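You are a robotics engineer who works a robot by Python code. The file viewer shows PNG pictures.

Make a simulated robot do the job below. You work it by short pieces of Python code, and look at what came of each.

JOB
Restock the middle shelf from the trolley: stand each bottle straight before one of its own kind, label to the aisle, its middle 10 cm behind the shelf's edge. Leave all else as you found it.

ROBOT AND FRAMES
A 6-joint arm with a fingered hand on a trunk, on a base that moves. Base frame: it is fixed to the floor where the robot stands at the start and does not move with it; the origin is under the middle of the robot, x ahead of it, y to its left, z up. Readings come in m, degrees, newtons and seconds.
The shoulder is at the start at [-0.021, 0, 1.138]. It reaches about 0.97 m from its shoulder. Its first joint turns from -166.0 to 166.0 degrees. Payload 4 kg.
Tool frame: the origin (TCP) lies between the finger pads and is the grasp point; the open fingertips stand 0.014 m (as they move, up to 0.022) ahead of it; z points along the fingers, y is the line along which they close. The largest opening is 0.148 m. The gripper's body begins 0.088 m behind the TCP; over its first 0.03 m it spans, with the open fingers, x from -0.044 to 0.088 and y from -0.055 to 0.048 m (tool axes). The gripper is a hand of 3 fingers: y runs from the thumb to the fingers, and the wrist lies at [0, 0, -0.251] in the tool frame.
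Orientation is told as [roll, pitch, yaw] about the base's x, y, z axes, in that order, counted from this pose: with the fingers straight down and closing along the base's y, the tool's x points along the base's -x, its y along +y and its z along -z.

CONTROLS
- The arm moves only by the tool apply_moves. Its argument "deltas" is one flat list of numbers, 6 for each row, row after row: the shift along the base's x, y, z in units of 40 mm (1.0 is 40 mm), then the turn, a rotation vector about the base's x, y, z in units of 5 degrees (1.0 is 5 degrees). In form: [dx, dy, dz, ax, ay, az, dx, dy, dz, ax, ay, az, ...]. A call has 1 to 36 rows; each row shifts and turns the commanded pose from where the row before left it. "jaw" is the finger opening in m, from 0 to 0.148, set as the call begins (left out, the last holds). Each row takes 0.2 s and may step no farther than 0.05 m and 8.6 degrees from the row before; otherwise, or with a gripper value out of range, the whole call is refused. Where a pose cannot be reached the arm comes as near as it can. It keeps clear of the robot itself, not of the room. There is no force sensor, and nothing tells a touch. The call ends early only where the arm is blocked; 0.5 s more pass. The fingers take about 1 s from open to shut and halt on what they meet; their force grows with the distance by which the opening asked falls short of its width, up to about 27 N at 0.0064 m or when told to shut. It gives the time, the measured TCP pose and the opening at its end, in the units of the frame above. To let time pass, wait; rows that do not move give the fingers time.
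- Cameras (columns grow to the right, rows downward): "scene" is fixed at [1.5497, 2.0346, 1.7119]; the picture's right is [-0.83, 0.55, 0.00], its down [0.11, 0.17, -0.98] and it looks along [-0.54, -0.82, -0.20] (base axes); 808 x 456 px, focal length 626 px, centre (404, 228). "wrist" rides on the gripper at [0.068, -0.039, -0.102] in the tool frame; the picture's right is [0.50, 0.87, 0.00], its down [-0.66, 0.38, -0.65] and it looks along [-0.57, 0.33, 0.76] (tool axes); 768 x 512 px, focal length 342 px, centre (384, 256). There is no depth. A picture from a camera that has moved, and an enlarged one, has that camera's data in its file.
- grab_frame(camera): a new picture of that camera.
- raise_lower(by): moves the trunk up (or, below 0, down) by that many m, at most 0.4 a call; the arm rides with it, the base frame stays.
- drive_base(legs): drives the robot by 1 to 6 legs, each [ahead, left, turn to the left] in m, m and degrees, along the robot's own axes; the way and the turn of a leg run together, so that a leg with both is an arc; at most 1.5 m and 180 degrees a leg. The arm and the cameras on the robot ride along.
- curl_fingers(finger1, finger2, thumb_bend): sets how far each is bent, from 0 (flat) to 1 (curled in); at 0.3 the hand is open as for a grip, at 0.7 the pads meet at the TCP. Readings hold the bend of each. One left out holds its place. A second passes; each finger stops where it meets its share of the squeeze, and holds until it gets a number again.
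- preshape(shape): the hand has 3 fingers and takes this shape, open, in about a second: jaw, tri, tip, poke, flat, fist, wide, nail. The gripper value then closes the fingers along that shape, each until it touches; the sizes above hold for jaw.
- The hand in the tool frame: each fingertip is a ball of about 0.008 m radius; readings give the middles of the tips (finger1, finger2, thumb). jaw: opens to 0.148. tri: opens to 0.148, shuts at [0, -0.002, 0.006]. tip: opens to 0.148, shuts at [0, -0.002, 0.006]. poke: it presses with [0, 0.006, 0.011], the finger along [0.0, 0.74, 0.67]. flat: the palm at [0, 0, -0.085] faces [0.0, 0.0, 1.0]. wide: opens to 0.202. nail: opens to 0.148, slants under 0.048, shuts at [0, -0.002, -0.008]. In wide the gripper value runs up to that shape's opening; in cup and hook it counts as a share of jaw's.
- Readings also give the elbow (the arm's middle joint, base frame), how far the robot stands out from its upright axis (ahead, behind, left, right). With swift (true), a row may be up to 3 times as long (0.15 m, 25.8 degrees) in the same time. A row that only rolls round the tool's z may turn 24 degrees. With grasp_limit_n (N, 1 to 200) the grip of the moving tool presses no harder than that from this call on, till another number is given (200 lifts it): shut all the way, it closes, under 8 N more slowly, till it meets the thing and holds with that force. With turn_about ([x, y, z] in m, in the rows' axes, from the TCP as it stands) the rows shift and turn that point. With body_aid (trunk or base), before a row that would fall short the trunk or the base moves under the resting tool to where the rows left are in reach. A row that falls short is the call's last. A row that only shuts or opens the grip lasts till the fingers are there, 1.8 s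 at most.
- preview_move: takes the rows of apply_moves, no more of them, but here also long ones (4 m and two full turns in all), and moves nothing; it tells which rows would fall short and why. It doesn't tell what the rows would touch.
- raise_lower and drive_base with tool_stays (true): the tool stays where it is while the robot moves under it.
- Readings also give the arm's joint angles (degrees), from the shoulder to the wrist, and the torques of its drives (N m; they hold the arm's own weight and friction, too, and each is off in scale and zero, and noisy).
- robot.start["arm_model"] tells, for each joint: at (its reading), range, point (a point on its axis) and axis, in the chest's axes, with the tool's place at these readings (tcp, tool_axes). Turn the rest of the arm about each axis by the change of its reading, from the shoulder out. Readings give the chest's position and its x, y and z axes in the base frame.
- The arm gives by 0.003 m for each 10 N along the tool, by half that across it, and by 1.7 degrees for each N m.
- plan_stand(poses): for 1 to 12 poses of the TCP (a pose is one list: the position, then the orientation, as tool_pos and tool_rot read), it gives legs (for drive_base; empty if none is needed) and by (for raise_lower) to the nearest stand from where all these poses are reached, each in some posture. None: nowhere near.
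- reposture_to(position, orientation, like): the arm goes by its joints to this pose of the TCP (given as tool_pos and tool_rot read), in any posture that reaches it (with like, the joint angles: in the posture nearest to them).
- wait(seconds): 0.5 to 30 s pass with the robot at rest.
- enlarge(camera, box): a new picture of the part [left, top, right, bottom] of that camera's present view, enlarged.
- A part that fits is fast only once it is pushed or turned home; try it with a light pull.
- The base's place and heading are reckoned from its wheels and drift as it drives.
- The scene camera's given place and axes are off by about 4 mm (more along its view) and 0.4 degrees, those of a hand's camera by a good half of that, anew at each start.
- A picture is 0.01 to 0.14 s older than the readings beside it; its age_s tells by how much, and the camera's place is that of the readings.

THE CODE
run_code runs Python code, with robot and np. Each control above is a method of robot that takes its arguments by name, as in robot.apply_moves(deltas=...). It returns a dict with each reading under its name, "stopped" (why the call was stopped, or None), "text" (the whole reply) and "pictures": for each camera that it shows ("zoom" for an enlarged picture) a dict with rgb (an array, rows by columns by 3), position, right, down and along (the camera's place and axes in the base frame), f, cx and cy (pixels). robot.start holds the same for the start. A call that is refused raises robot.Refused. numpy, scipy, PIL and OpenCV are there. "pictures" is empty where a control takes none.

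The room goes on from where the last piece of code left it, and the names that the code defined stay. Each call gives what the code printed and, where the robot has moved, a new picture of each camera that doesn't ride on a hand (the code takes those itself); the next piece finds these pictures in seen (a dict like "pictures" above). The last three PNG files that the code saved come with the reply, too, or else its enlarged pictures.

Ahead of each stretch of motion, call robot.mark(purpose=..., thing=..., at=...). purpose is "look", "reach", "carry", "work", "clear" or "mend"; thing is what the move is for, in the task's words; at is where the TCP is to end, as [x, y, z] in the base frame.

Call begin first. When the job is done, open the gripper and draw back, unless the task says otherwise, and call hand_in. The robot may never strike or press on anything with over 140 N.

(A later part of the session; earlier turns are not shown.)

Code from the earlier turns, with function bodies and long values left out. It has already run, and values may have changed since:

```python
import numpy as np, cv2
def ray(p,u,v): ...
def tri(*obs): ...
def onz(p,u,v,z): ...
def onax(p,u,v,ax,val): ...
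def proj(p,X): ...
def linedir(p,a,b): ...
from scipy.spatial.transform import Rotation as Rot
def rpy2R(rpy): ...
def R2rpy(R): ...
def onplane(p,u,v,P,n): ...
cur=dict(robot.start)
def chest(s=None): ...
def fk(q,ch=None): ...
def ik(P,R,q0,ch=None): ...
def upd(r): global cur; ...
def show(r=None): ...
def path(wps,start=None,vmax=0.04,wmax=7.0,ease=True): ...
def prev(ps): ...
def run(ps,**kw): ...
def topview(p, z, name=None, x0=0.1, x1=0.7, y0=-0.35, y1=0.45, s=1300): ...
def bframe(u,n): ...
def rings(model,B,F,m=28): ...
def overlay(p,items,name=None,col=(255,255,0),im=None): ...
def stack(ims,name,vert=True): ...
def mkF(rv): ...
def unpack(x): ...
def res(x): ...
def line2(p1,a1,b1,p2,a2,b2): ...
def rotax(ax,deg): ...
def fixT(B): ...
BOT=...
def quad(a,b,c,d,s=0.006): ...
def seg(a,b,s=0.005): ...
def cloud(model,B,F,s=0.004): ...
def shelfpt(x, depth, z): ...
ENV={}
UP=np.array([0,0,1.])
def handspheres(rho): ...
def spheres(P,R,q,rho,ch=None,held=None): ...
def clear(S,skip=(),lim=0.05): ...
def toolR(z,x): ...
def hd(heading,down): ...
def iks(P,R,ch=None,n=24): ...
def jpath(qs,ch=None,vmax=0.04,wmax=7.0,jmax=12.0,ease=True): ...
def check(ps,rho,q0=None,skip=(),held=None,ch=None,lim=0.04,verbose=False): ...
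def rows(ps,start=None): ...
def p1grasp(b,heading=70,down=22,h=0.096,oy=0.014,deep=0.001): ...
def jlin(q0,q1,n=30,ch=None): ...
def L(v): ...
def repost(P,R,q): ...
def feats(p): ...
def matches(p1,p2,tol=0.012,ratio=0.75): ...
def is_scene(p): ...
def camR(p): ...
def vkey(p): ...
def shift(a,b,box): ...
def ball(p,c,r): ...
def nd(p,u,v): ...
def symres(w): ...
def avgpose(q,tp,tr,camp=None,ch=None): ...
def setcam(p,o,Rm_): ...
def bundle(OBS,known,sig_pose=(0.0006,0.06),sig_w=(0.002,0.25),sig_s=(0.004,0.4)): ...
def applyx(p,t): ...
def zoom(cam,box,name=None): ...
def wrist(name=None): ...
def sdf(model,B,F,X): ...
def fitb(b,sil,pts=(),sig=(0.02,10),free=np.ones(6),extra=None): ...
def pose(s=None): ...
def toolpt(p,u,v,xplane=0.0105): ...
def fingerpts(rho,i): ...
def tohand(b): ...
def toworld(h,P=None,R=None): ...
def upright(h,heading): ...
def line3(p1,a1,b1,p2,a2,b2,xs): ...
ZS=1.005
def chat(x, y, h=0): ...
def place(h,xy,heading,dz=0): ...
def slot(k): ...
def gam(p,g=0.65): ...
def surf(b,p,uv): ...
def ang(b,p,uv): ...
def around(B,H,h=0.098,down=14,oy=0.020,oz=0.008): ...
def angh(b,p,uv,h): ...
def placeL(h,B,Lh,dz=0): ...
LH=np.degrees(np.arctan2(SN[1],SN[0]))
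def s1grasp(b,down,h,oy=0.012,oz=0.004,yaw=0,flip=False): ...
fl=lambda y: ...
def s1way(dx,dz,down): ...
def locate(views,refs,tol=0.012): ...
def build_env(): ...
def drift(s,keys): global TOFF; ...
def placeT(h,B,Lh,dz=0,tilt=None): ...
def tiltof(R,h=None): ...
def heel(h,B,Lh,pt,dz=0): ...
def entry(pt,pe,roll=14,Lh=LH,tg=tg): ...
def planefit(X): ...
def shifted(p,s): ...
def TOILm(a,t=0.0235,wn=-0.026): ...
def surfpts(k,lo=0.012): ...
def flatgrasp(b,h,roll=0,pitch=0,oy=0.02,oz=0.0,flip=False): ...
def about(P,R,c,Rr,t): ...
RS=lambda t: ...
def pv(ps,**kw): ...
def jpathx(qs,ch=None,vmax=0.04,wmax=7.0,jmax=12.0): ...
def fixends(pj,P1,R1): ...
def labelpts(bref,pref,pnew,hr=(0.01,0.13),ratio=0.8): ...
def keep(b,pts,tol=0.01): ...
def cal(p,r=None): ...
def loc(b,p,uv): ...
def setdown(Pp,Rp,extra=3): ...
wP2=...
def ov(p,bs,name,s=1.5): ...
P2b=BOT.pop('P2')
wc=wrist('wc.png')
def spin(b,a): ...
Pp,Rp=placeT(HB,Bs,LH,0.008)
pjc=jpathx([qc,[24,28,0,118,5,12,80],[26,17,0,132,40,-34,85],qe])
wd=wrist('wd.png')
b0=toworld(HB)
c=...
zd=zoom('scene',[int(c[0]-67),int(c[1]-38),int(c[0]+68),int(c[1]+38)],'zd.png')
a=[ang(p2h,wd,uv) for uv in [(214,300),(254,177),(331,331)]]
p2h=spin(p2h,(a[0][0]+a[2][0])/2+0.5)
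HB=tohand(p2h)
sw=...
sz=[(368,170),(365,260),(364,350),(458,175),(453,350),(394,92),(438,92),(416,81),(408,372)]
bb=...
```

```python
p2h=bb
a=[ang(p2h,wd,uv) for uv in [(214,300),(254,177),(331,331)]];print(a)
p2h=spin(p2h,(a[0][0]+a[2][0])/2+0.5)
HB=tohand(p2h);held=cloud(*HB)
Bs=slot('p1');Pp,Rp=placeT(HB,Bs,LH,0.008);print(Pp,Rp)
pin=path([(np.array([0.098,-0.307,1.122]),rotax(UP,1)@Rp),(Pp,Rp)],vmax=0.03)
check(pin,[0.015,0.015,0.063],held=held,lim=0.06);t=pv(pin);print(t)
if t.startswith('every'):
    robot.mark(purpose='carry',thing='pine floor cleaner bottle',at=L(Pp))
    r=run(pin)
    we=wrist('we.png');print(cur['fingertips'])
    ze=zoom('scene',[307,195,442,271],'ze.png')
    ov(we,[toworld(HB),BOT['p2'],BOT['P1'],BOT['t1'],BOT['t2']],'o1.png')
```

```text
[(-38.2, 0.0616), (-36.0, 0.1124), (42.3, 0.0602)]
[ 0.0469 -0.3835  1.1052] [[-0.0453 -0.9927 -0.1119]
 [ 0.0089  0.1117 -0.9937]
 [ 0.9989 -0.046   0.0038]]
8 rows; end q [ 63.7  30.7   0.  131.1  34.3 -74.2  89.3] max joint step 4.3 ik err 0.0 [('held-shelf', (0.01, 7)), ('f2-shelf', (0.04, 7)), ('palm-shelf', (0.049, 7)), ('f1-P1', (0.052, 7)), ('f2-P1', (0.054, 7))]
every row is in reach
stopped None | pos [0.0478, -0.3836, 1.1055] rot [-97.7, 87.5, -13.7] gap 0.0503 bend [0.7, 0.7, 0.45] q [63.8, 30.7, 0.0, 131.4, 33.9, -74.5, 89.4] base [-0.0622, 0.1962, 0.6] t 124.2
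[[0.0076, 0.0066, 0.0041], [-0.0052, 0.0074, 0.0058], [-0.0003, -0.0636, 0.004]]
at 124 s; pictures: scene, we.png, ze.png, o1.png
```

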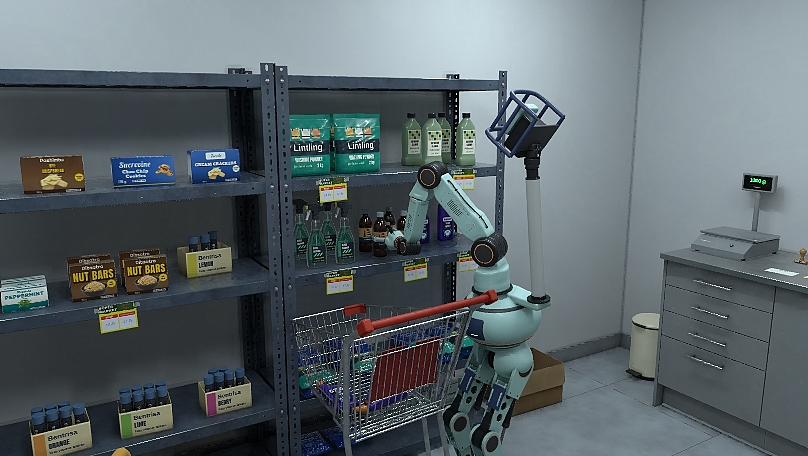

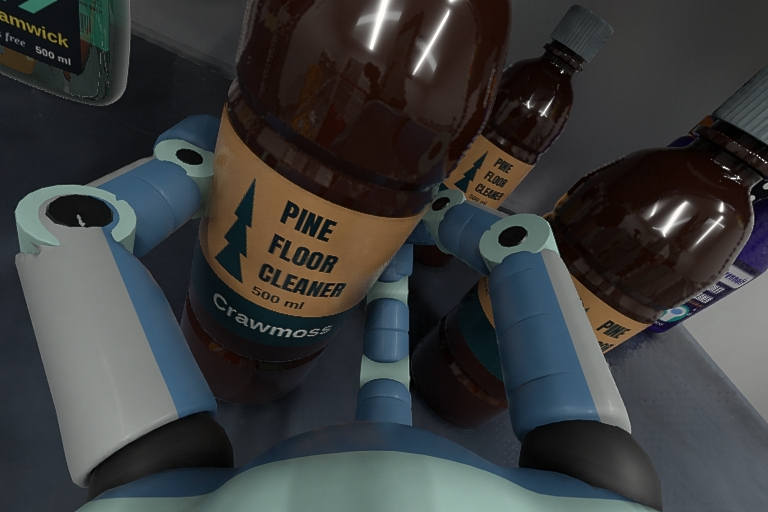

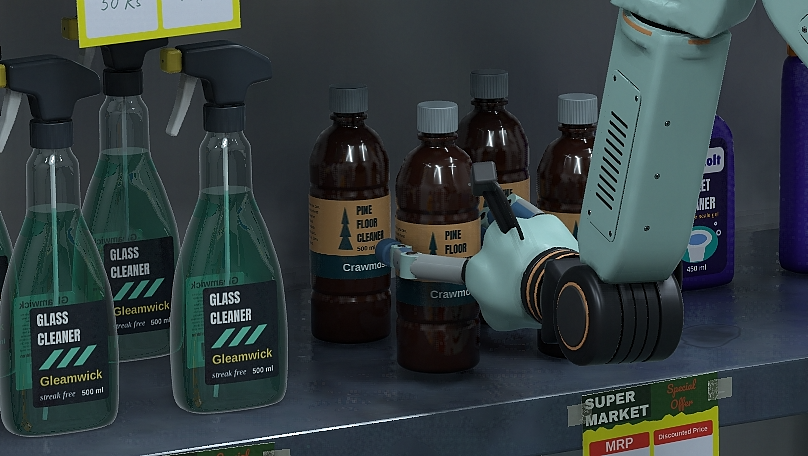

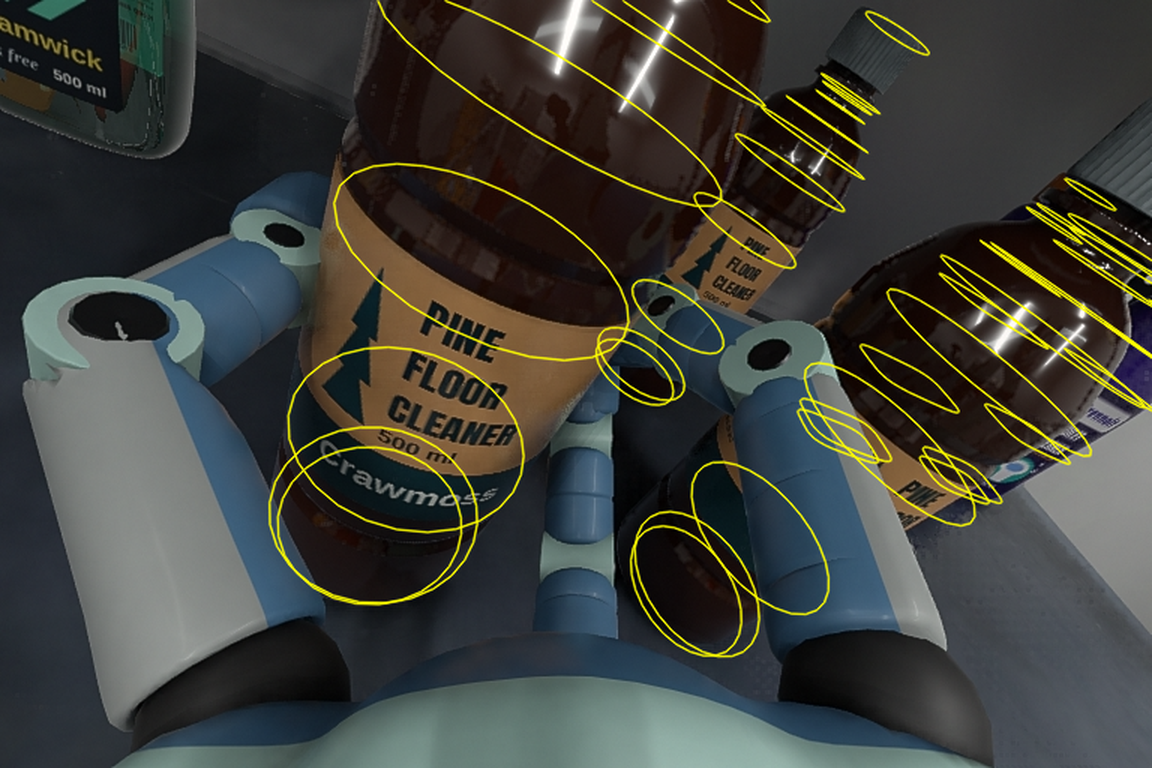

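```python
Bs2=Bs+[0.001,-0.001,0]
Pd,Rd=placeT(HB,Bs2,LH,-0.002)
f=setdown(Pd,Rd)
wf=wrist('wf.png')
if f>2.5:
    robot.mark(purpose='clear',thing='pine floor cleaner bottle',at=L(pose()[0]+[0.02,0.09,0.01]))
    r=upd(robot.apply_moves(deltas=[0]*6,jaw=0.125));show(r)
    wg=wrist('wg.png');print(cur['fingertips'])
    zg=zoom('scene',[307,195,442,271],'zg.png')
```

```text
stopped None | pos [0.0469, -0.3844, 1.0972] rot [-96.7, 87.0, -13.3] gap 0.0504 bend [0.7, 0.7, 0.45] q [63.4, 32.1, 0.0, 130.6, 34.9, -75.2, 90.0] base [-0.0622, 0.1961, 0.6] t 125.1
shelf carries 7.3 N
stopped None | pos [0.0477, -0.3849, 1.0962] rot [-94.4, 87.0, -11.0] gap 0.1261 bend [0.36, 0.36, 0.36] q [63.4, 32.3, 0.0, 130.6, 34.8, -75.3, 90.2] base [-0.0622, 0.1961, 0.6] t 127.1
[[0.0609, 0.0352, 0.0054], [-0.0613, 0.0353, 0.0052], [0.0003, -0.0696, 0.0055]]
at 127 s; pictures: scene, wf.png, wg.png, zg.png
```

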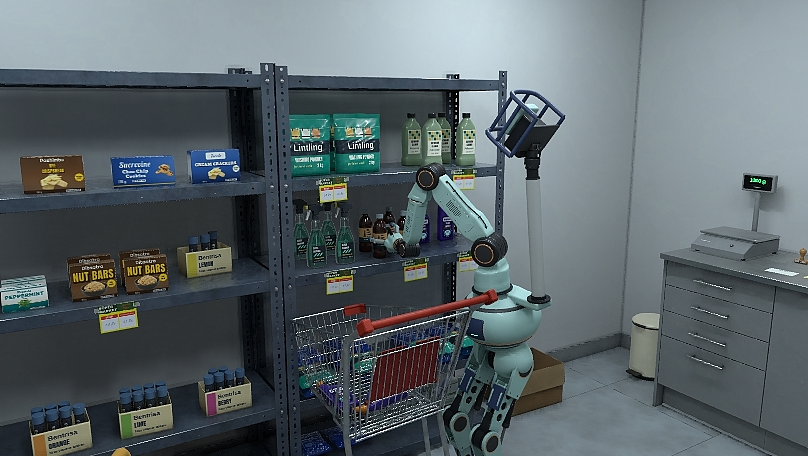

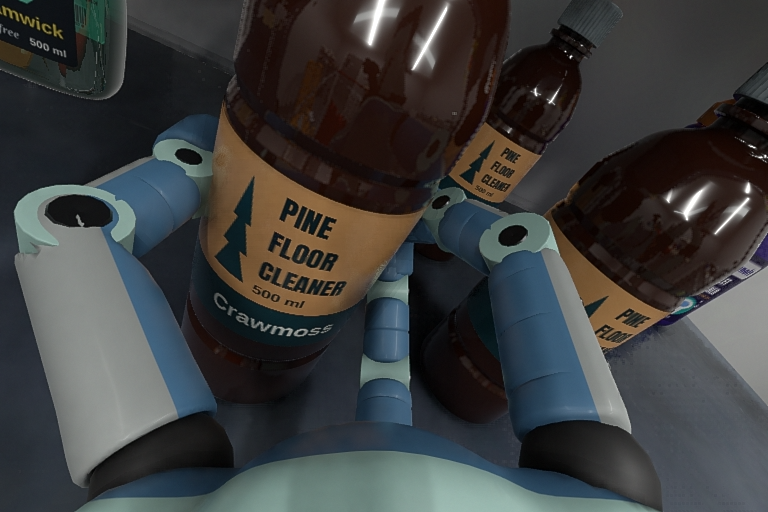

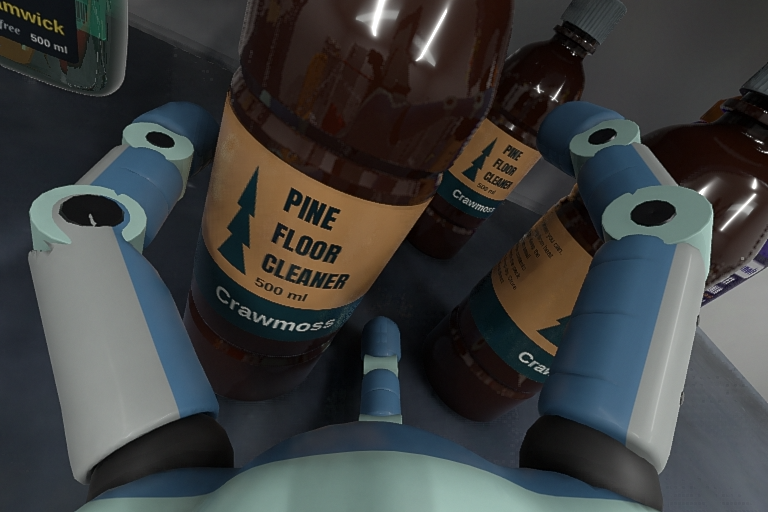

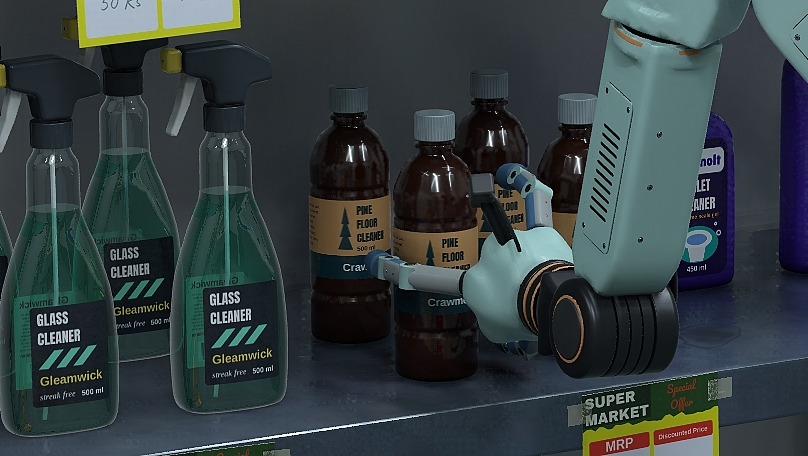

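```python
BOT['P2']=[P2b[0],np.array([Bs2[0],Bs2[1],ZS]),bframe(UP,hd(LH,0))];build_env()
zT=zoom('scene',[315,355,383,400],'zT.png')
zT2=zoom('scene',[320,345,430,415],'zT2.png')
print(np.array(BOT['T1'][0]))
```

```text
[[ 0.002   0.      0.0398  0.0195  4.    ]
 [ 0.01    0.      0.0438  0.0235  4.    ]
 [ 0.07    0.      0.0438  0.0235  4.    ]
 [ 0.135   0.      0.0438  0.0235  4.    ]
 [ 0.162  -0.016   0.0278  0.021   3.    ]
 [ 0.188  -0.026   0.017   0.017   2.    ]
 [ 0.192  -0.026   0.0145  0.0145  2.    ]
 [ 0.208  -0.026   0.0145  0.0145  2.    ]
 [ 0.238  -0.015   0.003   0.003   2.    ]]
at 127 s; pictures: zT.png, zT2.png
```

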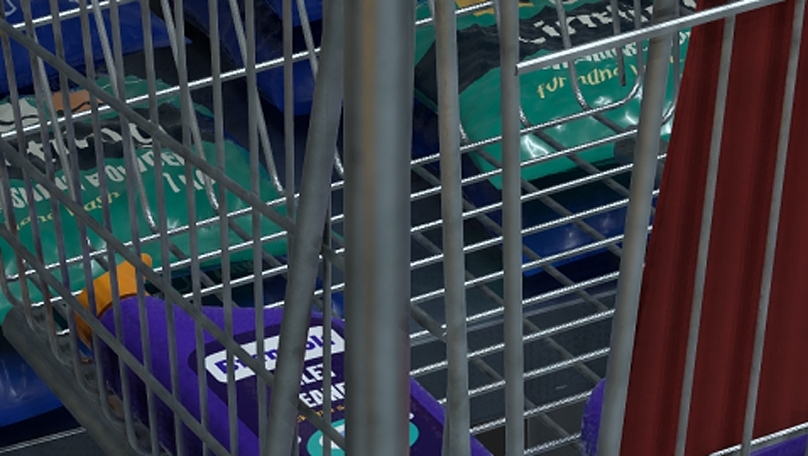

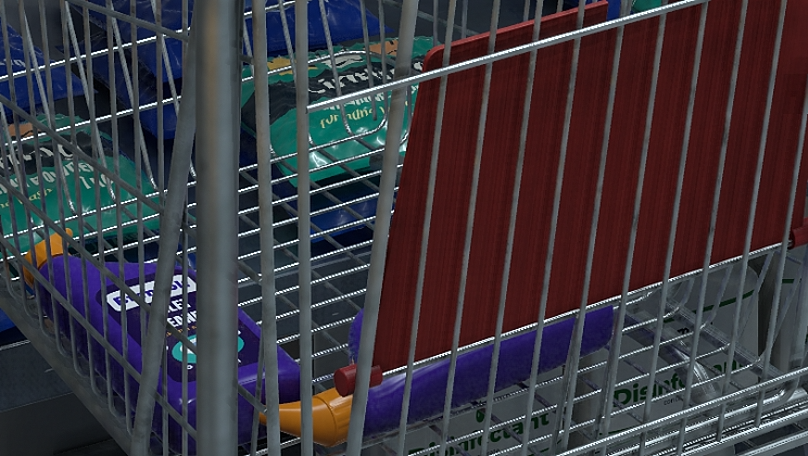

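```python
t2=BOT['T2']
lm={'boxTL':(124,0),'boxBL':(124,38),'boxTR':(233,41),'boxBR':(232,80)}
for k,v in lm.items(): print(k,loc(t2,wP2,v))
print('ell',loc(t2,wc,(177,35)),'450',loc(t2,wc,(180,72)))
zT3=zoom('scene',[312,372,392,417],'zT3.png')
fl=lambda y:0.564-0.085*(y-0.1)
F1=bframe(np.array([0.1,-0.99,0.085])/np.linalg.norm([0.1,-0.99,0.085]),np.array([0,0.085,1.]))
b1=[BOT['T1'][0],np.array([0.505,0.115,fl(0.115)+0.0235]),F1]
ov(zT3,[b1,t2],'o1.png');ov(wc,[t2],'o2.png')
```

```text
boxTL [-0.0268  0.0225  0.1234]
boxBL [-0.0298  0.0218  0.1043]
boxTR [0.0259 0.0224 0.1245]
boxBR [0.0266 0.0224 0.1037]
ell [0.0004 0.0232 0.0439] 450 [0.001  0.0232 0.0218]
at 127 s; pictures: zT3.png, o1.png, o2.png
```

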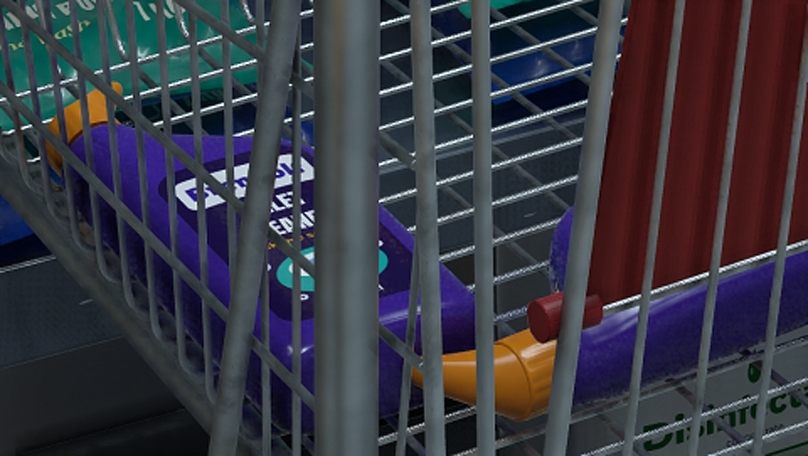

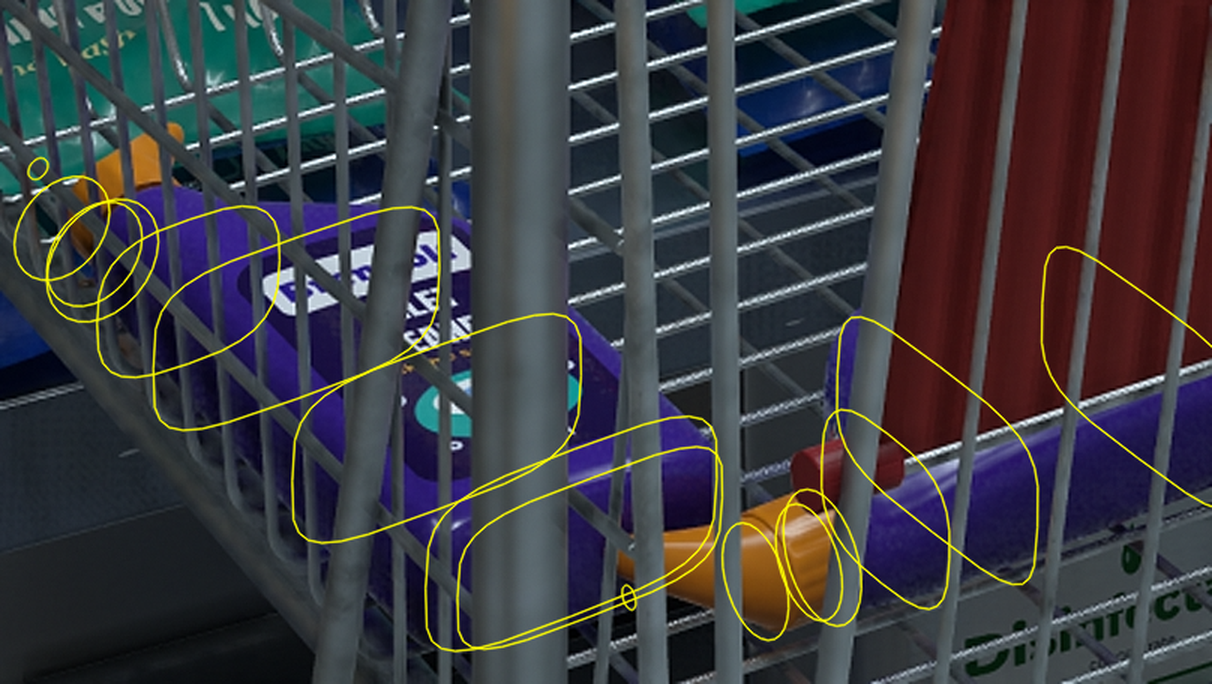

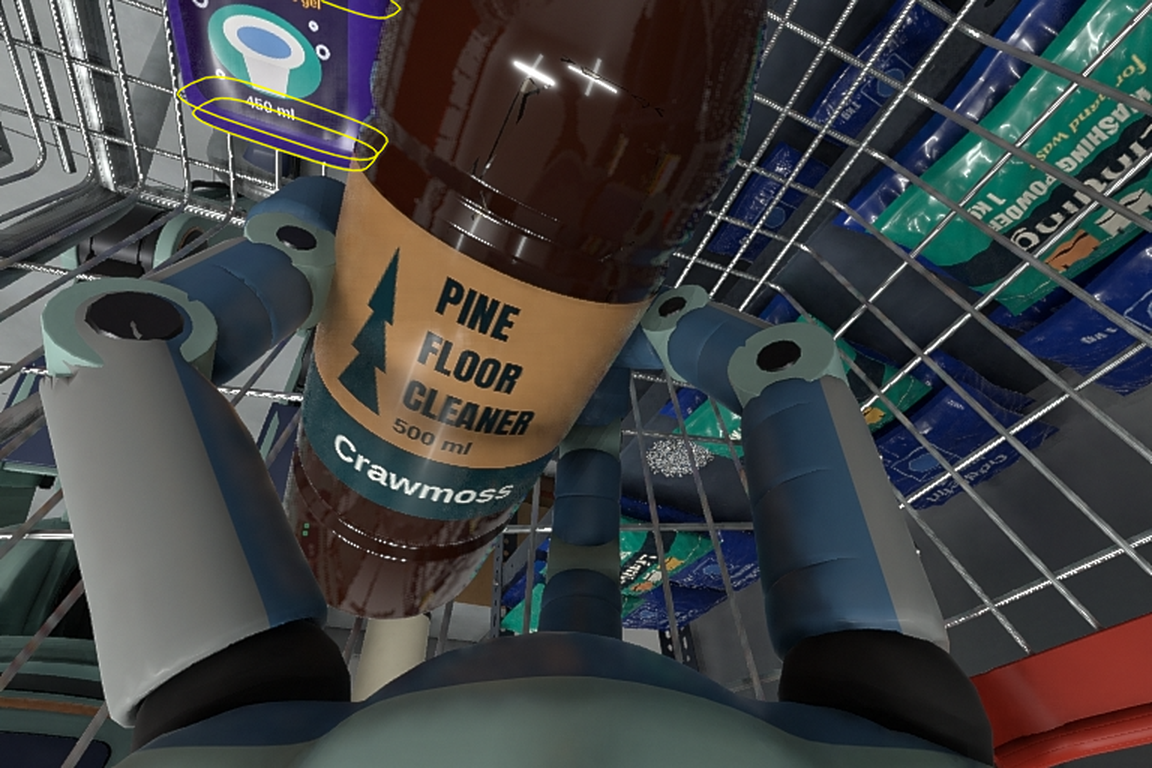

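```python
LM={'TL':(-0.027,0.0228,0.124),'BL':(-0.028,0.0226,0.104),'TR':(0.027,0.0228,0.124),'BR':(0.027,0.0226,0.104),'ell':(0,0.0235,0.044),'ml':(0,0.0235,0.022)}
def onfloor(B,F):
    out=[]
    for w in (-0.03,0.03):
        for h in (0.015,0.13):
            X=B+F@[w,-0.0232,h];out.append((X[2]-fl(X[1]))/0.002)
    return out
t1=fitb(b1,[(zT3,[(475,305),(475,335),(440,265),(400,228),(270,137),(180,135),(115,122),(68,160),(75,200),(150,290),(220,370),(48,140)])],
  pts=[(LM['TL'],zT3,(173,184)),(LM['BL'],zT3,(183,211)),(LM['TR'],zT3,(303,151)),(LM['BR'],zT3,(314,176)),(LM['ell'],zT3,(332,265))],extra=onfloor)
ov(zT3,[t1],'o1.png')
BOT['T1']=t1;build_env()
for h in (0.02,0.06,0.1,0.135):
    X=t1[1]+t1[2]@[-0.0438,0,h];print(h,X.round(3),'gap to far wall',(ENV['far'][0].query(X)[0]-ENV['far'][1]).round(4))
```

```text
res [ 0.3 -0.3  0.3 -0.4 -0.1 -2.3 -0.6 -5.4 -0.1 -1.9 -0.8  0.3 -0.2  0.2 -0.2 -0.5 -1.6  3.4  0.2  0.7 -1.5 -0.5 -1.3  2.8  0.9 -0.2 -0.4  0.1 -0.1 -0.  -0.2] 
B [0.5116 0.1164 0.5859] u [-0.0216 -0.9964  0.0825] n [-0.003   0.0826  0.9966]
Traceback (most recent call last):
  File "code138", line 13, in <module>
    X=t1[1]+t1[2]@[-0.0438,0,h];print(h,X.round(3),'gap to far wall',(ENV['far'][0].query(X)[0]-ENV['far'][1]).round(4))
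                                                                     ^^^^^^^^^^^^^^^^^^^^^^^^^^^^^^^^^^^^^^^^^^^^^^^
AttributeError: 'float' object has no attribute 'round'
at 127 s; pictures: o1.png
```

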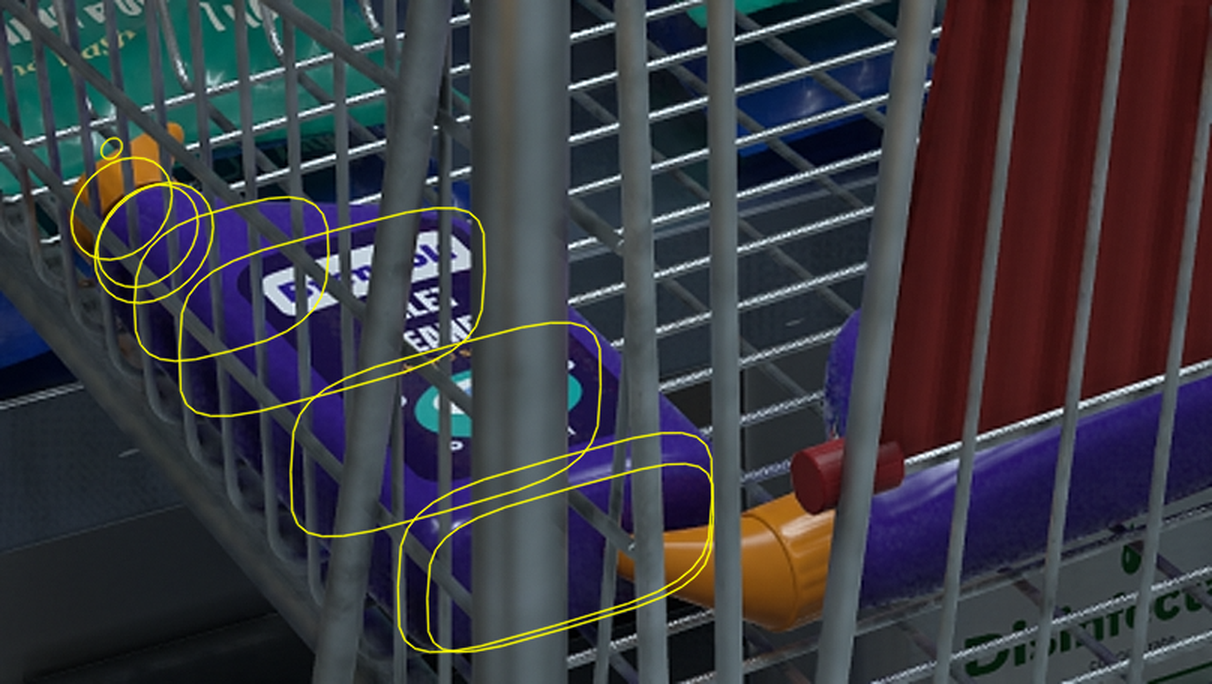

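```python
for h in (0.02,0.06,0.1,0.135):
    X=t1[1]+t1[2]@[-0.0438,0,h];print(h,X.round(3),'gap to far wall',round(ENV['far'][0].query(X)[0]-ENV['far'][1],4))
for roll in (-6,0,6,12):
  for pitch in (0,):
    Pg,Rg=flatgrasp(t1,0.095,roll,pitch,oy=0.029,oz=0.0)
    s=iks(Pg,Rg);print(roll,pitch,Pg,Rg[:,2],[q.round().tolist() for q in s])
    q=[x for x in s if x[5]>0 and abs(x[4])<100] or s
    print('   ',list(clear(spheres(Pg,Rg,q[0],0.082)).items())[:8])
```

```text
0.02 [0.555 0.096 0.588] gap to far wall 0.0128
0.06 [0.554 0.056 0.591] gap to far wall 0.0112
0.1 [0.553 0.016 0.594] gap to far wall 0.0092
0.135 [ 0.552 -0.019  0.597] gap to far wall 0.0077
-6 0 [0.4807 0.0226 0.5967] [-0.1016 -0.0799 -0.9916] []
Traceback (most recent call last):
  File "code139", line 8, in <module>
    print('   ',list(clear(spheres(Pg,Rg,q[0],0.082)).items())[:8])
                                         ~^^^
IndexError: list index out of range
at 127 s; pictures: none, as the robot has not moved
```

```python
for roll in (-6,0,6,12):
  for pitch in (0,-6,6):
    Pg,Rg=flatgrasp(t1,0.095,roll,pitch,oy=0.029,oz=0.0)
    s=iks(Pg,Rg);print(roll,pitch,Pg,Rg[:,2],np.linalg.norm(Pg-0.251*Rg[:,2]-[-0.083,0.196,1.138]).round(3),[q.round().tolist() for q in s])
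    q=[x for x in s if x[5]>0 and abs(x[4])<100] or s or [None]
    print('   ',list(clear(spheres(Pg,Rg,q[0],0.082)).items())[:8])
```

```text
-6 0 [0.4807 0.0226 0.5967] [-0.1016 -0.0799 -0.9916] 0.675 []
    [('th-far', -0.01), ('th-T1', -0.006), ('th-floor', 0.002), ('f2-T2', 0.002), ('f2-T1', 0.013), ('f1-floor', 0.014), ('f2-floor', 0.015), ('cam-far', 0.021)]
-6 -6 [0.4807 0.0226 0.5967] [-0.0987  0.0247 -0.9948] 0.681 [[16.0, 84.0, 0.0, 51.0, 2.0, 44.0, 164.0]]
    [('th-far', -0.01), ('th-T1', -0.006), ('th-floor', 0.002), ('f2-T2', 0.002), ('f1-floor', 0.007), ('f2-T1', 0.014), ('cam-far', 0.02), ('f2-floor', 0.022)]
-6 6 [0.4807 0.0226 0.5967] [-0.1033 -0.1836 -0.9776] 0.672 [[12.0, 83.0, 0.0, 55.0, 164.0, -40.0, 2.0]]
    [('th-far', -0.01), ('th-T1', -0.006), ('th-floor', 0.002), ('f2-T2', 0.002), ('f2-floor', 0.007), ('f2-T1', 0.011), ('cam-far', 0.021), ('f1-floor', 0.022)]
0 0 [0.4805 0.0224 0.5936] [ 0.003  -0.0826 -0.9966] 0.653 [[14.0, 80.0, 0.0, 62.0, -6.0, 30.0, 172.0]]
    [('th-far', -0.011), ('th-T1', -0.006), ('f2-T2', 0.002), ('f1-floor', 0.007), ('f2-floor', 0.007), ('th-floor', 0.008), ('f2-T1', 0.013), ('f1-T1', 0.023)]
0 -6 [0.4805 0.0224 0.5936] [ 0.0052  0.022  -0.9997] 0.659 [[17.0, 81.0, 0.0, 60.0, 6.0, 33.0, 160.0]]
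    [('th-far', -0.01), ('th-T1', -0.006), ('f1-floor', -0.0), ('f2-T2', 0.002), ('th-floor', 0.008), ('f2-T1', 0.014), ('f2-floor', 0.015), ('f1-T1', 0.023)]
0 6 [0.4805 0.0224 0.5936] [ 0.0007 -0.1862 -0.9825] 0.65 [[12.0, 80.0, 0.0, 64.0, 161.0, -29.0, 6.0]]
    [('th-far', -0.011), ('th-T1', -0.007), ('f2-floor', -0.0), ('f2-T2', 0.004), ('th-floor', 0.008), ('f2-T1', 0.012), ('f1-floor', 0.015), ('f1-T1', 0.024)]
6 0 [0.4807 0.0221 0.5906] [ 0.1075 -0.0843 -0.9906] 0.633 [[15.0, 78.0, 0.0, 69.0, -4.0, 19.0, 170.0]]
    [('th-far', -0.01), ('th-T1', -0.006), ('f1-floor', -0.0), ('f2-floor', 0.0), ('f2-T2', 0.004), ('th-floor', 0.013), ('f2-T1', 0.013), ('f1-T1', 0.023)]
6 -6 [0.4807 0.0221 0.5906] [ 0.1091  0.0203 -0.9938] 0.639 [[18.0, 79.0, 0.0, 67.0, 13.0, 22.0, 151.0]]
    [('th-far', -0.01), ('f1-floor', -0.007), ('th-T1', -0.006), ('f2-T2', 0.002), ('f2-floor', 0.008), ('th-floor', 0.013), ('f2-T1', 0.014), ('f1-T1', 0.023)]
6 6 [0.4807 0.0221 0.5906] [ 0.1046 -0.188  -0.9766] 0.629 [[13.0, 78.0, 0.0, 71.0, -26.0, 18.0, -167.0], [13.0, 78.0, 0.0, 70.0, 154.0, -18.0, 13.0]]
    [('th-far', -0.011), ('f2-floor', -0.007), ('th-T1', -0.006), ('f2-T2', 0.004), ('f1-floor', 0.007), ('f2-T1', 0.012), ('th-floor', 0.013), ('f1-T1', 0.024)]
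12 0 [0.4812 0.0219 0.5876] [ 0.2108 -0.0852 -0.9738] 0.615 [[16.0, 77.0, 0.0, 75.0, 2.0, 8.0, 163.0]]
    [('th-far', -0.009), ('f1-floor', -0.007), ('f2-floor', -0.007), ('th-T1', -0.006), ('f2-T2', 0.004), ('f2-T1', 0.013), ('th-floor', 0.019), ('f1-T1', 0.023)]
12 -6 [0.4812 0.0219 0.5876] [ 0.2119  0.0194 -0.9771] 0.621 [[18.0, 78.0, 0.0, 73.0, -148.0, -13.0, -48.0], [18.0, 78.0, 0.0, 73.0, 32.0, 13.0, 132.0]]
    [('th-far', -0.009), ('f1-floor', -0.008), ('th-T1', -0.005), ('f2-floor', 0.0), ('f2-T2', 0.003), ('f2-T1', 0.015), ('th-floor', 0.019), ('f1-T1', 0.023)]
12 6 [0.4812 0.0219 0.5876] [ 0.2074 -0.1889 -0.9599] 0.612 [[13.0, 77.0, 0.0, 76.0, -48.0, 9.0, -145.0], [13.0, 77.0, 0.0, 76.0, 132.0, -9.0, 35.0]]
    [('th-far', -0.009), ('f2-floor', -0.008), ('th-T1', -0.006), ('f1-floor', -0.0), ('f2-T2', 0.005), ('f2-T1', 0.012), ('th-floor', 0.019), ('f1-T1', 0.023)]
at 127 s; pictures: none, as the robot has not moved
```

```python
Pg,Rg=flatgrasp(t1,0.095,1,-3,oy=0.029,oz=-0.002)
Ppre=Pg+[-0.002,0.0,0.135];qg=ik(Pg,Rg,[15,80,0,60,0,30,165])[0];qpre=ik(Ppre,Rg,qg)[0];print(qg.round(1),qpre.round(1))
Pa,Ra=pose();qa=np.array(cur['joint angles'])
q1_=ik(Pa+[0.0,0.06,0.008],Ra,qa)[0];q2_=ik(Pa+[0.05,0.115,0.02],rotax(UP,3)@Ra,q1_)[0];q3_=ik(Pa+[0.14,0.17,0.02],rotax(UP,8)@Ra,q2_)[0]
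print(q1_.round(),q2_.round(),q3_.round())
for mid in ([[22,26,0,118,38,-30,112],[17,42,0,92,14,10,148]],):
    pj=jpathx([qa,q1_,q2_,q3_]+mid+[qpre])
    check(pj,0.082,verbose=True,lim=0.05)
print(pv(pj))
```

```text
[ 15.8  79.7   0.   63.    1.   29.  164.8] [ 16.2  60.7   0.   79.1   1.1  32.  164.4]
[ 59.  27.   0. 140.  39. -80.  92.] [ 47.  23.   0. 144.  48. -81.  90.] [ 31.  23.   0. 141.  59. -82.  86.]
0 [ 0.043 -0.363  1.098] [ 62.  31.   0. 134.  36. -77.  91.] 0.0 [('th-P2', 0.009), ('f2-shelf', 0.01), ('f1-P1', 0.024)]
1 [ 0.047 -0.325  1.104] [ 59.  28.   0. 140.  39. -80.  92.] 0.0 [('f2-shelf', 0.016), ('th-P2', 0.029), ('f2-P2', 0.045)]
2 [ 0.07  -0.294  1.113] [ 53.  24.   0. 143.  43. -81.  92.] 0.0 [('f2-shelf', 0.025)]
3 [ 0.099 -0.268  1.116] [ 47.  23.   0. 144.  48. -81.  90.] 0.0 [('f2-shelf', 0.029)]
4 [ 0.132 -0.247  1.114] [ 40.  23.   0. 144.  53. -81.  89.] 0.0 [('f2-shelf', 0.039)]
5 [ 0.165 -0.225  1.114] [ 34.  23.   0. 142.  57. -82.  87.] 0.0 []
6 [ 0.201 -0.212  1.117] [ 30.  23.   0. 140.  59. -81.  86.] 0.0 []
7 [ 0.239 -0.207  1.109] [ 28.  23.   0. 138.  57. -77.  88.] 0.0 []
8 [ 0.273 -0.202  1.095] [ 26.  23.   0. 135.  55. -72.  90.] 0.0 []
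9 [ 0.304 -0.196  1.081] [ 26.  23.   0. 133.  53. -66.  93.] 0.0 []
10 [ 0.335 -0.187  1.066] [ 25.  24.   0. 131.  51. -60.  96.] 0.0 []
11 [ 0.365 -0.176  1.052] [ 24.  24.   0. 128.  48. -54.  99.] 0.0 []
12 [ 0.394 -0.162  1.04 ] [ 24.  25.   0. 126.  46. -47. 102.] 0.0 []
13 [ 0.423 -0.145  1.028] [ 23.  25.   0. 123.  43. -40. 106.] 0.0 []
14 [ 0.453 -0.125  1.019] [ 22.  26.   0. 120.  40. -34. 110.] 0.0 []
15 [ 0.483 -0.102  1.012] [ 21.  27.   0. 116.  36. -27. 114.] 0.0 []
16 [ 0.512 -0.078  0.999] [ 20.  28.   0. 112.  32. -20. 120.] 0.0 []
17 [ 0.537 -0.054  0.982] [ 19.  31.   0. 107.  28. -12. 127.] 0.0 []
18 [ 0.555 -0.031  0.959] [ 18.  34.   0. 102.  23.  -5. 134.] 0.0 []
19 [ 0.566 -0.011  0.929] [ 18.  38.   0.  97.  18.   3. 142.] 0.0 []
20 [0.565 0.001 0.9  ] [ 17.  42.   0.  92.  14.   9. 147.] 0.0 [('th-far', 0.044)]
21 [0.557 0.009 0.867] [ 17.  45.   0.  89.  11.  15. 152.] 0.0 [('th-far', 0.01)]
22 [0.544 0.013 0.835] [ 17.  49.   0.  86.   8.  20. 156.] 0.0 [('th-far', -0.011)]
23 [0.528 0.017 0.804] [ 16.  52.   0.  83.   5.  24. 159.] 0.0 [('th-far', -0.011), ('palm-far', 0.049), ('cam-far', 0.05)]
24 [0.51  0.019 0.774] [ 16.  56.   0.  81.   3.  28. 162.] 0.0 [('th-far', -0.01), ('cam-far', 0.043)]
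25 [0.49  0.021 0.745] [ 16.  59.   0.  80.   2.  31. 164.] 0.0 [('th-far', 0.001), ('cam-far', 0.05)]
26 [0.478 0.022 0.73 ] [ 16.  61.   0.  79.   1.  32. 164.] 0.0 [('th-far', 0.01)]
27 rows; end q [ 16.2  60.7   0.   79.1   1.1  32.  164.4] max joint step 7.7 ik err 0.0 [('th-far', (-0.011, 22)), ('th-P2', (0.009, 0)), ('f2-shelf', (0.01, 0)), ('f1-P1', (0.024, 0)), ('f2-P1', (0.028, 0)), ('f2-P2', (0.03, 0)), ('f1-P2', (0.039, 0)), ('cam-far', (0.043, 24)), ('palm-shelf', (0.047, 0))]
every row is in reach
at 127 s; pictures: scene
```

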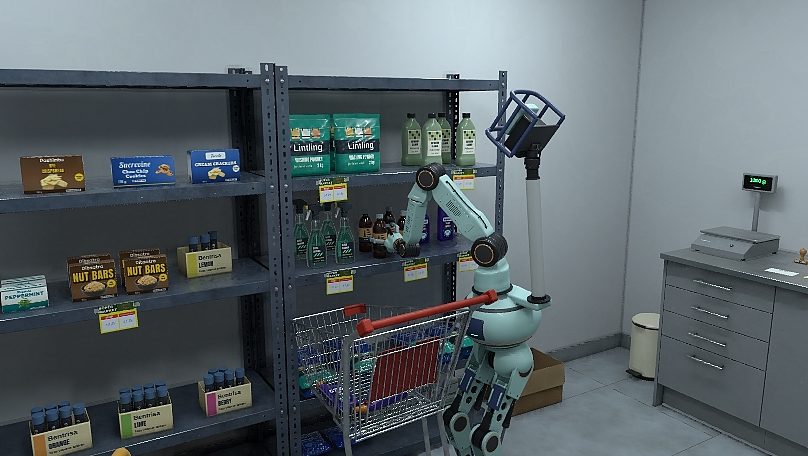

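```python
Ppre=Pg+[-0.008,0.0,0.125];qpre=ik(Ppre,Rg,qg)[0]
q3_=ik(Pa+[0.13,0.17,0.01],rotax(UP,6)@Ra,q2_)[0]
for mid in ([[22,23,0,132,42,-36,108],[17.5,33,0,115,18,3,142],[16.3,47,0,95,5,23,160]],):
    pj=jpathx([qa,q1_,q2_,q3_]+mid+[qpre])
    check(pj,0.082,verbose=True,lim=0.05)
print(pv(pj))
```

```text
0 [ 0.043 -0.363  1.098] [ 62.  31.   0. 134.  36. -77.  91.] 0.0 [('th-P2', 0.009), ('f2-shelf', 0.01), ('f1-P1', 0.024)]
1 [ 0.047 -0.325  1.104] [ 59.  28.   0. 140.  39. -80.  92.] 0.0 [('f2-shelf', 0.016), ('th-P2', 0.03), ('f2-P2', 0.046)]
2 [ 0.07  -0.294  1.114] [ 53.  24.   0. 143.  43. -81.  91.] 0.0 [('f2-shelf', 0.025)]
3 [ 0.099 -0.268  1.116] [ 47.  23.   0. 144.  48. -81.  90.] 0.0 [('f2-shelf', 0.029)]
4 [ 0.131 -0.245  1.111] [ 40.  23.   0. 144.  54. -82.  89.] 0.0 [('f2-shelf', 0.038)]
5 [ 0.162 -0.222  1.106] [ 33.  24.   0. 142.  60. -83.  88.] 0.0 []
6 [ 0.198 -0.209  1.104] [ 29.  24.   0. 140.  60. -82.  88.] 0.0 []
7 [ 0.23  -0.2    1.089] [ 27.  24.   0. 139.  59. -77.  90.] 0.0 []
8 [ 0.256 -0.191  1.07 ] [ 26.  24.   0. 138.  56. -71.  92.] 0.0 []
9 [ 0.279 -0.181  1.051] [ 25.  24.   0. 137.  54. -65.  94.] 0.0 []
10 [ 0.3   -0.167  1.033] [ 24.  23.   0. 136.  52. -59.  97.] 0.0 []
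11 [ 0.32  -0.151  1.015] [ 24.  23.   0. 135.  49. -52. 100.] 0.0 []
12 [ 0.339 -0.133  0.998] [ 23.  23.   0. 134.  46. -46. 103.] 0.0 []
13 [ 0.359 -0.111  0.983] [ 22.  23.   0. 133.  44. -39. 106.] 0.0 []
14 [ 0.379 -0.086  0.97 ] [ 22.  23.   0. 131.  40. -33. 110.] 0.0 []
15 [ 0.397 -0.061  0.955] [ 21.  24.   0. 129.  37. -26. 115.] 0.0 []
16 [ 0.411 -0.036  0.936] [ 20.  25.   0. 126.  32. -19. 121.] 0.0 []
17 [ 0.421 -0.011  0.916] [ 19.  27.   0. 123.  28. -12. 128.] 0.0 []
18 [0.429 0.011 0.895] [ 18.  30.   0. 120.  23.  -5. 135.] 0.0 []
19 [0.435 0.029 0.874] [ 17.  33.   0. 115.  18.   3. 142.] 0.0 []
20 [0.446 0.038 0.85 ] [ 17.  38.   0. 108.  12.  12. 150.] 0.0 []
21 [0.461 0.037 0.817] [ 16.  45.   0.  98.   6.  21. 159.] 0.0 [('th-far', 0.042)]
22 [0.47 0.03 0.78] [ 16.  52.   0.  89.   3.  27. 162.] 0.0 [('th-far', 0.026)]
23 [0.472 0.024 0.741] [ 16.  58.   0.  83.   1.  30. 164.] 0.0 [('th-far', 0.018)]
24 [0.472 0.022 0.72 ] [ 16.  61.   0.  80.   1.  31. 164.] 0.0 [('th-far', 0.014)]
25 rows; end q [ 16.4  61.4   0.   79.9   1.1  30.5 164.1] max joint step 9.8 ik err 0.0 [('th-P2', (0.009, 0)), ('f2-shelf', (0.01, 0)), ('th-far', (0.014, 24)), ('f1-P1', (0.024, 0)), ('f2-P1', (0.028, 0)), ('f2-P2', (0.03, 0)), ('f1-P2', (0.039, 0)), ('palm-shelf', (0.047, 0))]
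every row is in reach
at 127 s; pictures: scene
```

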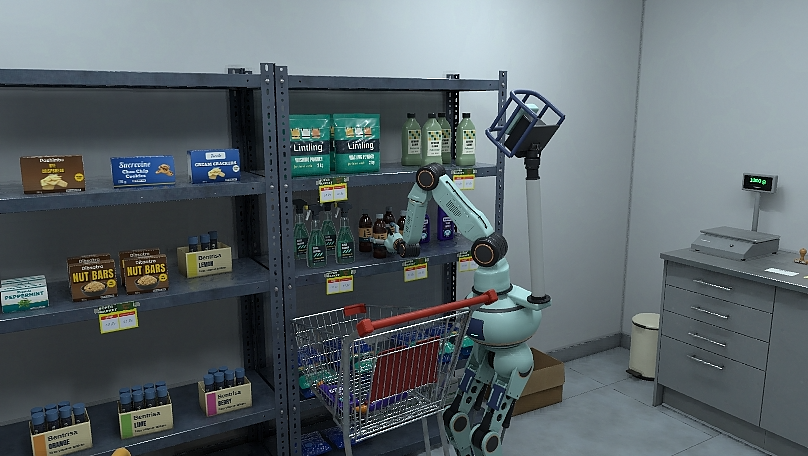

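```python
q0_=ik(Pa+[0.003,0.025,0.003],Ra,qa)[0];q1_=ik(Pa+[0.010,0.062,0.009],Ra,qa)[0]
pj=jpathx([qa,q0_,q1_,q2_,q3_]+mid+[qpre])
check(pj[:4],0.072,verbose=True,lim=0.05);check(pj,0.082,lim=0.05)
t=pv(pj);print(t)
if t.startswith('every') and pj[0][0][0]>Pa[0]:
    d=rows(pj)
    robot.mark(purpose='clear',thing='pine floor cleaner bottle',at=L(pj[3][0]))
    r=upd(robot.apply_moves(deltas=[float(x) for x in d[:4].ravel()],jaw=0.148));show(r)
    if not r['stopped']:
        wP2s=wrist('w_p2s.png')
        robot.mark(purpose='reach',thing='toilet cleaner bottle by the far wall of the trolley',at=L(Pg))
        r=run(pj[4:])
        wT1=wrist('w_t1.png');ov(wT1,[BOT['T1'],BOT['T2']],'o1.png')
```

```text
0 [ 0.05  -0.363  1.099] [ 62.  31.   0. 134.  36. -77.  91.] 0.0 [('th-P2', 0.007), ('f2-shelf', 0.019), ('f2-P2', 0.019)]
1 [ 0.056 -0.325  1.105] [ 57.  28.   0. 139.  40. -79.  91.] 0.0 [('f2-shelf', 0.025), ('th-P2', 0.029), ('f2-P2', 0.035)]
2 [ 0.076 -0.292  1.113] [ 52.  24.   0. 143.  44. -80.  91.] 0.0 [('f2-shelf', 0.034)]
3 [ 0.103 -0.265  1.116] [ 46.  23.   0. 144.  48. -81.  90.] 0.0 [('f2-shelf', 0.038)]
4 rows; end q [ 45.9  22.9   0.  144.3  48.5 -81.3  90.3] max joint step 6.2 ik err 0.0 [('th-P2', (0.007, 0)), ('f2-shelf', (0.019, 0)), ('f2-P2', (0.019, 0)), ('f1-P2', (0.028, 0)), ('f1-P1', (0.034, 0)), ('f2-P1', (0.038, 0)), ('palm-shelf', (0.047, 0))]
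25 rows; end q [ 16.4  61.4   0.   79.9   1.1  30.5 164.1] max joint step 9.8 ik err 0.0 [('f2-shelf', (0.01, 0)), ('th-far', (0.014, 24)), ('th-P2', (0.015, 0)), ('f2-P2', (0.024, 0)), ('f1-P1', (0.03, 0)), ('f1-P2', (0.033, 0)), ('f2-P1', (0.034, 0)), ('palm-shelf', (0.047, 0))]
would fall short: row 20, 21, 22, 23 (row 20: the arm can't take that pose from this posture; short by 0.013 m and 3.0 degrees; another posture of the arm reaches the las
at 127 s; pictures: scene
```

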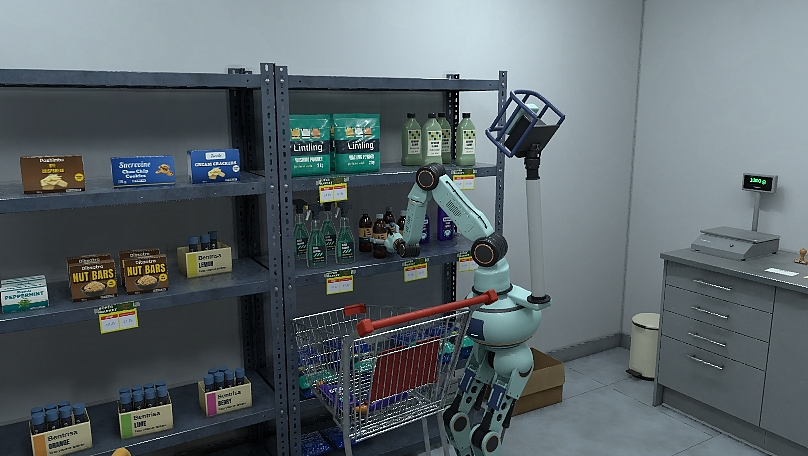

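```python
def robust(pj,n=6):
    ok=0;rs=np.random.RandomState(1)
    for i in range(n):
        dp=rs.randn(3)*0.0012;dR=Rot.from_rotvec(np.radians(rs.randn(3)*0.45)).as_matrix()
        ok+=pv([(x[0]+dp,dR@x[1]) for x in pj]).startswith('every')
    return ok
cands={'a':mid,
 'b':[[22,23,0,133,38,-38,112],[18,30,0,119,16,-7,146],[17,37,0,109,12,9,151],[16.3,49,0,93,4,24,161]],
 'c':[[22,23,0,133,35,-38,118],[18,30,0,119,8,-7,156],[17,37,0,109,6,9,159],[16.3,49,0,93,3,24,163]]}
for k,m in cands.items():
    pj=jpathx([qa,q0_,q1_,q2_,q3_]+m+[qpre]);print(k,len(pj),pv(pj)[:30],robust(pj));check(pj,0.082,lim=0.05)
    print([x[2][4:].round().tolist() for x in pj if abs(x[2][5])<14])
```

```text
a 25 would fall short: row 20, 21,  2
25 rows; end q [ 16.4  61.4   0.   79.9   1.1  30.5 164.1] max joint step 9.8 ik err 0.0 [('f2-shelf', (0.01, 0)), ('th-far', (0.014, 24)), ('th-P2', (0.015, 0)), ('f2-P2', (0.024, 0)), ('f1-P1', (0.03, 0)), ('f1-P2', (0.033, 0)), ('f2-P1', (0.034, 0)), ('palm-shelf', (0.047, 0))]
[[28.0, -12.0, 128.0], [23.0, -5.0, 135.0], [18.0, 3.0, 142.0], [12.0, 12.0, 150.0]]
b 26 every row is in reach 2
26 rows; end q [ 16.4  61.4   0.   79.9   1.1  30.5 164.1] max joint step 9.0 ik err 0.0 [('f2-shelf', (0.01, 0)), ('th-far', (0.014, 25)), ('th-P2', (0.015, 0)), ('f2-P2', (0.024, 0)), ('f1-P1', (0.03, 0)), ('f1-P2', (0.033, 0)), ('f2-P1', (0.034, 0)), ('palm-shelf', (0.047, 0))]
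[[19.0, -13.0, 142.0], [15.0, -5.0, 147.0], [14.0, 3.0, 149.0], [11.0, 11.0, 152.0]]
c 26 every row is in reach 2
26 rows; end q [ 16.4  61.4   0.   79.9   1.1  30.5 164.1] max joint step 9.3 ik err 0.0 [('f2-shelf', (0.01, 0)), ('th-far', (0.014, 25)), ('th-P2', (0.015, 0)), ('f2-P2', (0.024, 0)), ('f1-P1', (0.03, 0)), ('f1-P2', (0.033, 0)), ('f2-P1', (0.034, 0)), ('palm-shelf', (0.047, 0))]
[[11.0, -14.0, 152.0], [8.0, -5.0, 156.0], [7.0, 3.0, 158.0], [6.0, 11.0, 160.0]]
at 127 s; pictures: scene
```

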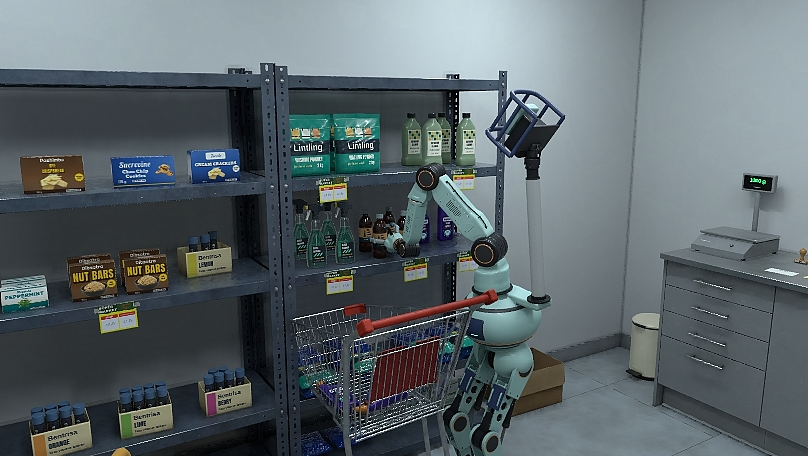

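```python
rs=np.random.RandomState(1)
for i in range(6):
    dp=rs.randn(3)*0.0012;dR=Rot.from_rotvec(np.radians(rs.randn(3)*0.45)).as_matrix()
    print(pv([(x[0]+dp,dR@x[1]) for x in pj])[:150])
for roll,pitch in ((0,6),(0,8),(3,5),(3,7),(5,4),(6,6),(8,3),(10,2)):
    Pg_,Rg_=flatgrasp(t1,0.095,roll,pitch,oy=0.029,oz=-0.004)
    q,e=ik(Pg_,Rg_,[13,78,0,70,154,-20,13]);q2,e2=ik(Pg_+[0,0,0.12],Rg_,q)
    print(roll,pitch,q.round(),round(e,1),q2.round(),round(e2,1),[(k,v) for k,v in clear(spheres(Pg_,Rg_,q,0.082)).items() if 'floor' in k])
```

```text
would fall short: row 21, 22, 23, 24 (row 21: the arm can't take that pose from this posture; short by 0.015 m and 4.0 degrees; another posture of the
would fall short: row 21, 22, 23, 24 (row 21: the arm can't take that pose from this posture; short by 0.016 m and 4.0 degrees; another posture of the
would fall short: row 21, 22, 23, 24 (row 21: the arm can't take that pose from this posture; short by 0.013 m and 4.0 degrees; another posture of the
every row is in reach
would fall short: row 21 (row 21: the arm can't take that pose from this posture; short by 0.011 m and 3.0 degrees; another posture of the arm reaches
every row is in reach
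0 6 [ 12.  79.   0.  64. 161. -29.   6.] 0.0 [ 12.  62.   0.  79. 162. -31.   4.] 0.0 [('f2-floor', 0.004), ('th-floor', 0.012), ('f1-floor', 0.019)]
0 8 [ 11.  79.   0.  64. 156. -29.  11.] 0.0 [ 12.  62.   0.  79. 158. -31.   9.] 0.0 [('f2-floor', 0.001), ('th-floor', 0.012), ('f1-floor', 0.021)]
3 5 [ 13.  78.   0.  68. 161. -23.   6.] 0.0 [ 13.  61.   0.  82. 163. -26.   3.] 0.0 [('f2-floor', 0.001), ('f1-floor', 0.014), ('th-floor', 0.014)]
3 7 [ 12.  78.   0.  68. 155. -23.  12.] 0.0 [ 12.  61.   0.  82. 158. -26.   9.] 0.0 [('f2-floor', -0.001), ('th-floor', 0.014), ('f1-floor', 0.016)]
5 4 [ 13.  78.   0.  70. 162. -20.   5.] 0.0 [ 14.  61.   0.  84. 164. -23.   3.] 1.4 [('f2-floor', 0.0), ('f1-floor', 0.01), ('th-floor', 0.016)]
6 6 [ 13.  77.   0.  71. 154. -18.  13.] 0.0 [ 13.  61.   0.  85. 158. -21.   9.] 0.0 [('f2-floor', -0.003), ('f1-floor', 0.011), ('th-floor', 0.017)]
8 3 [ 14.  77.   0.  73. 163. -14.   3.] 0.0 [ 14.  60.   0.  87. 164. -17.   2.] 3.6 [('f2-floor', -0.002), ('f1-floor', 0.005), ('th-floor', 0.019)]
10 2 [ 14.  77.   0.  75. 164. -11.   2.] 2.3 [ 14.  60.   0.  89. 164. -13.   2.] 6.8 [('f2-floor', -0.003), ('f1-floor', 0.001), ('th-floor', 0.021)]
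at 127 s; pictures: scene
```

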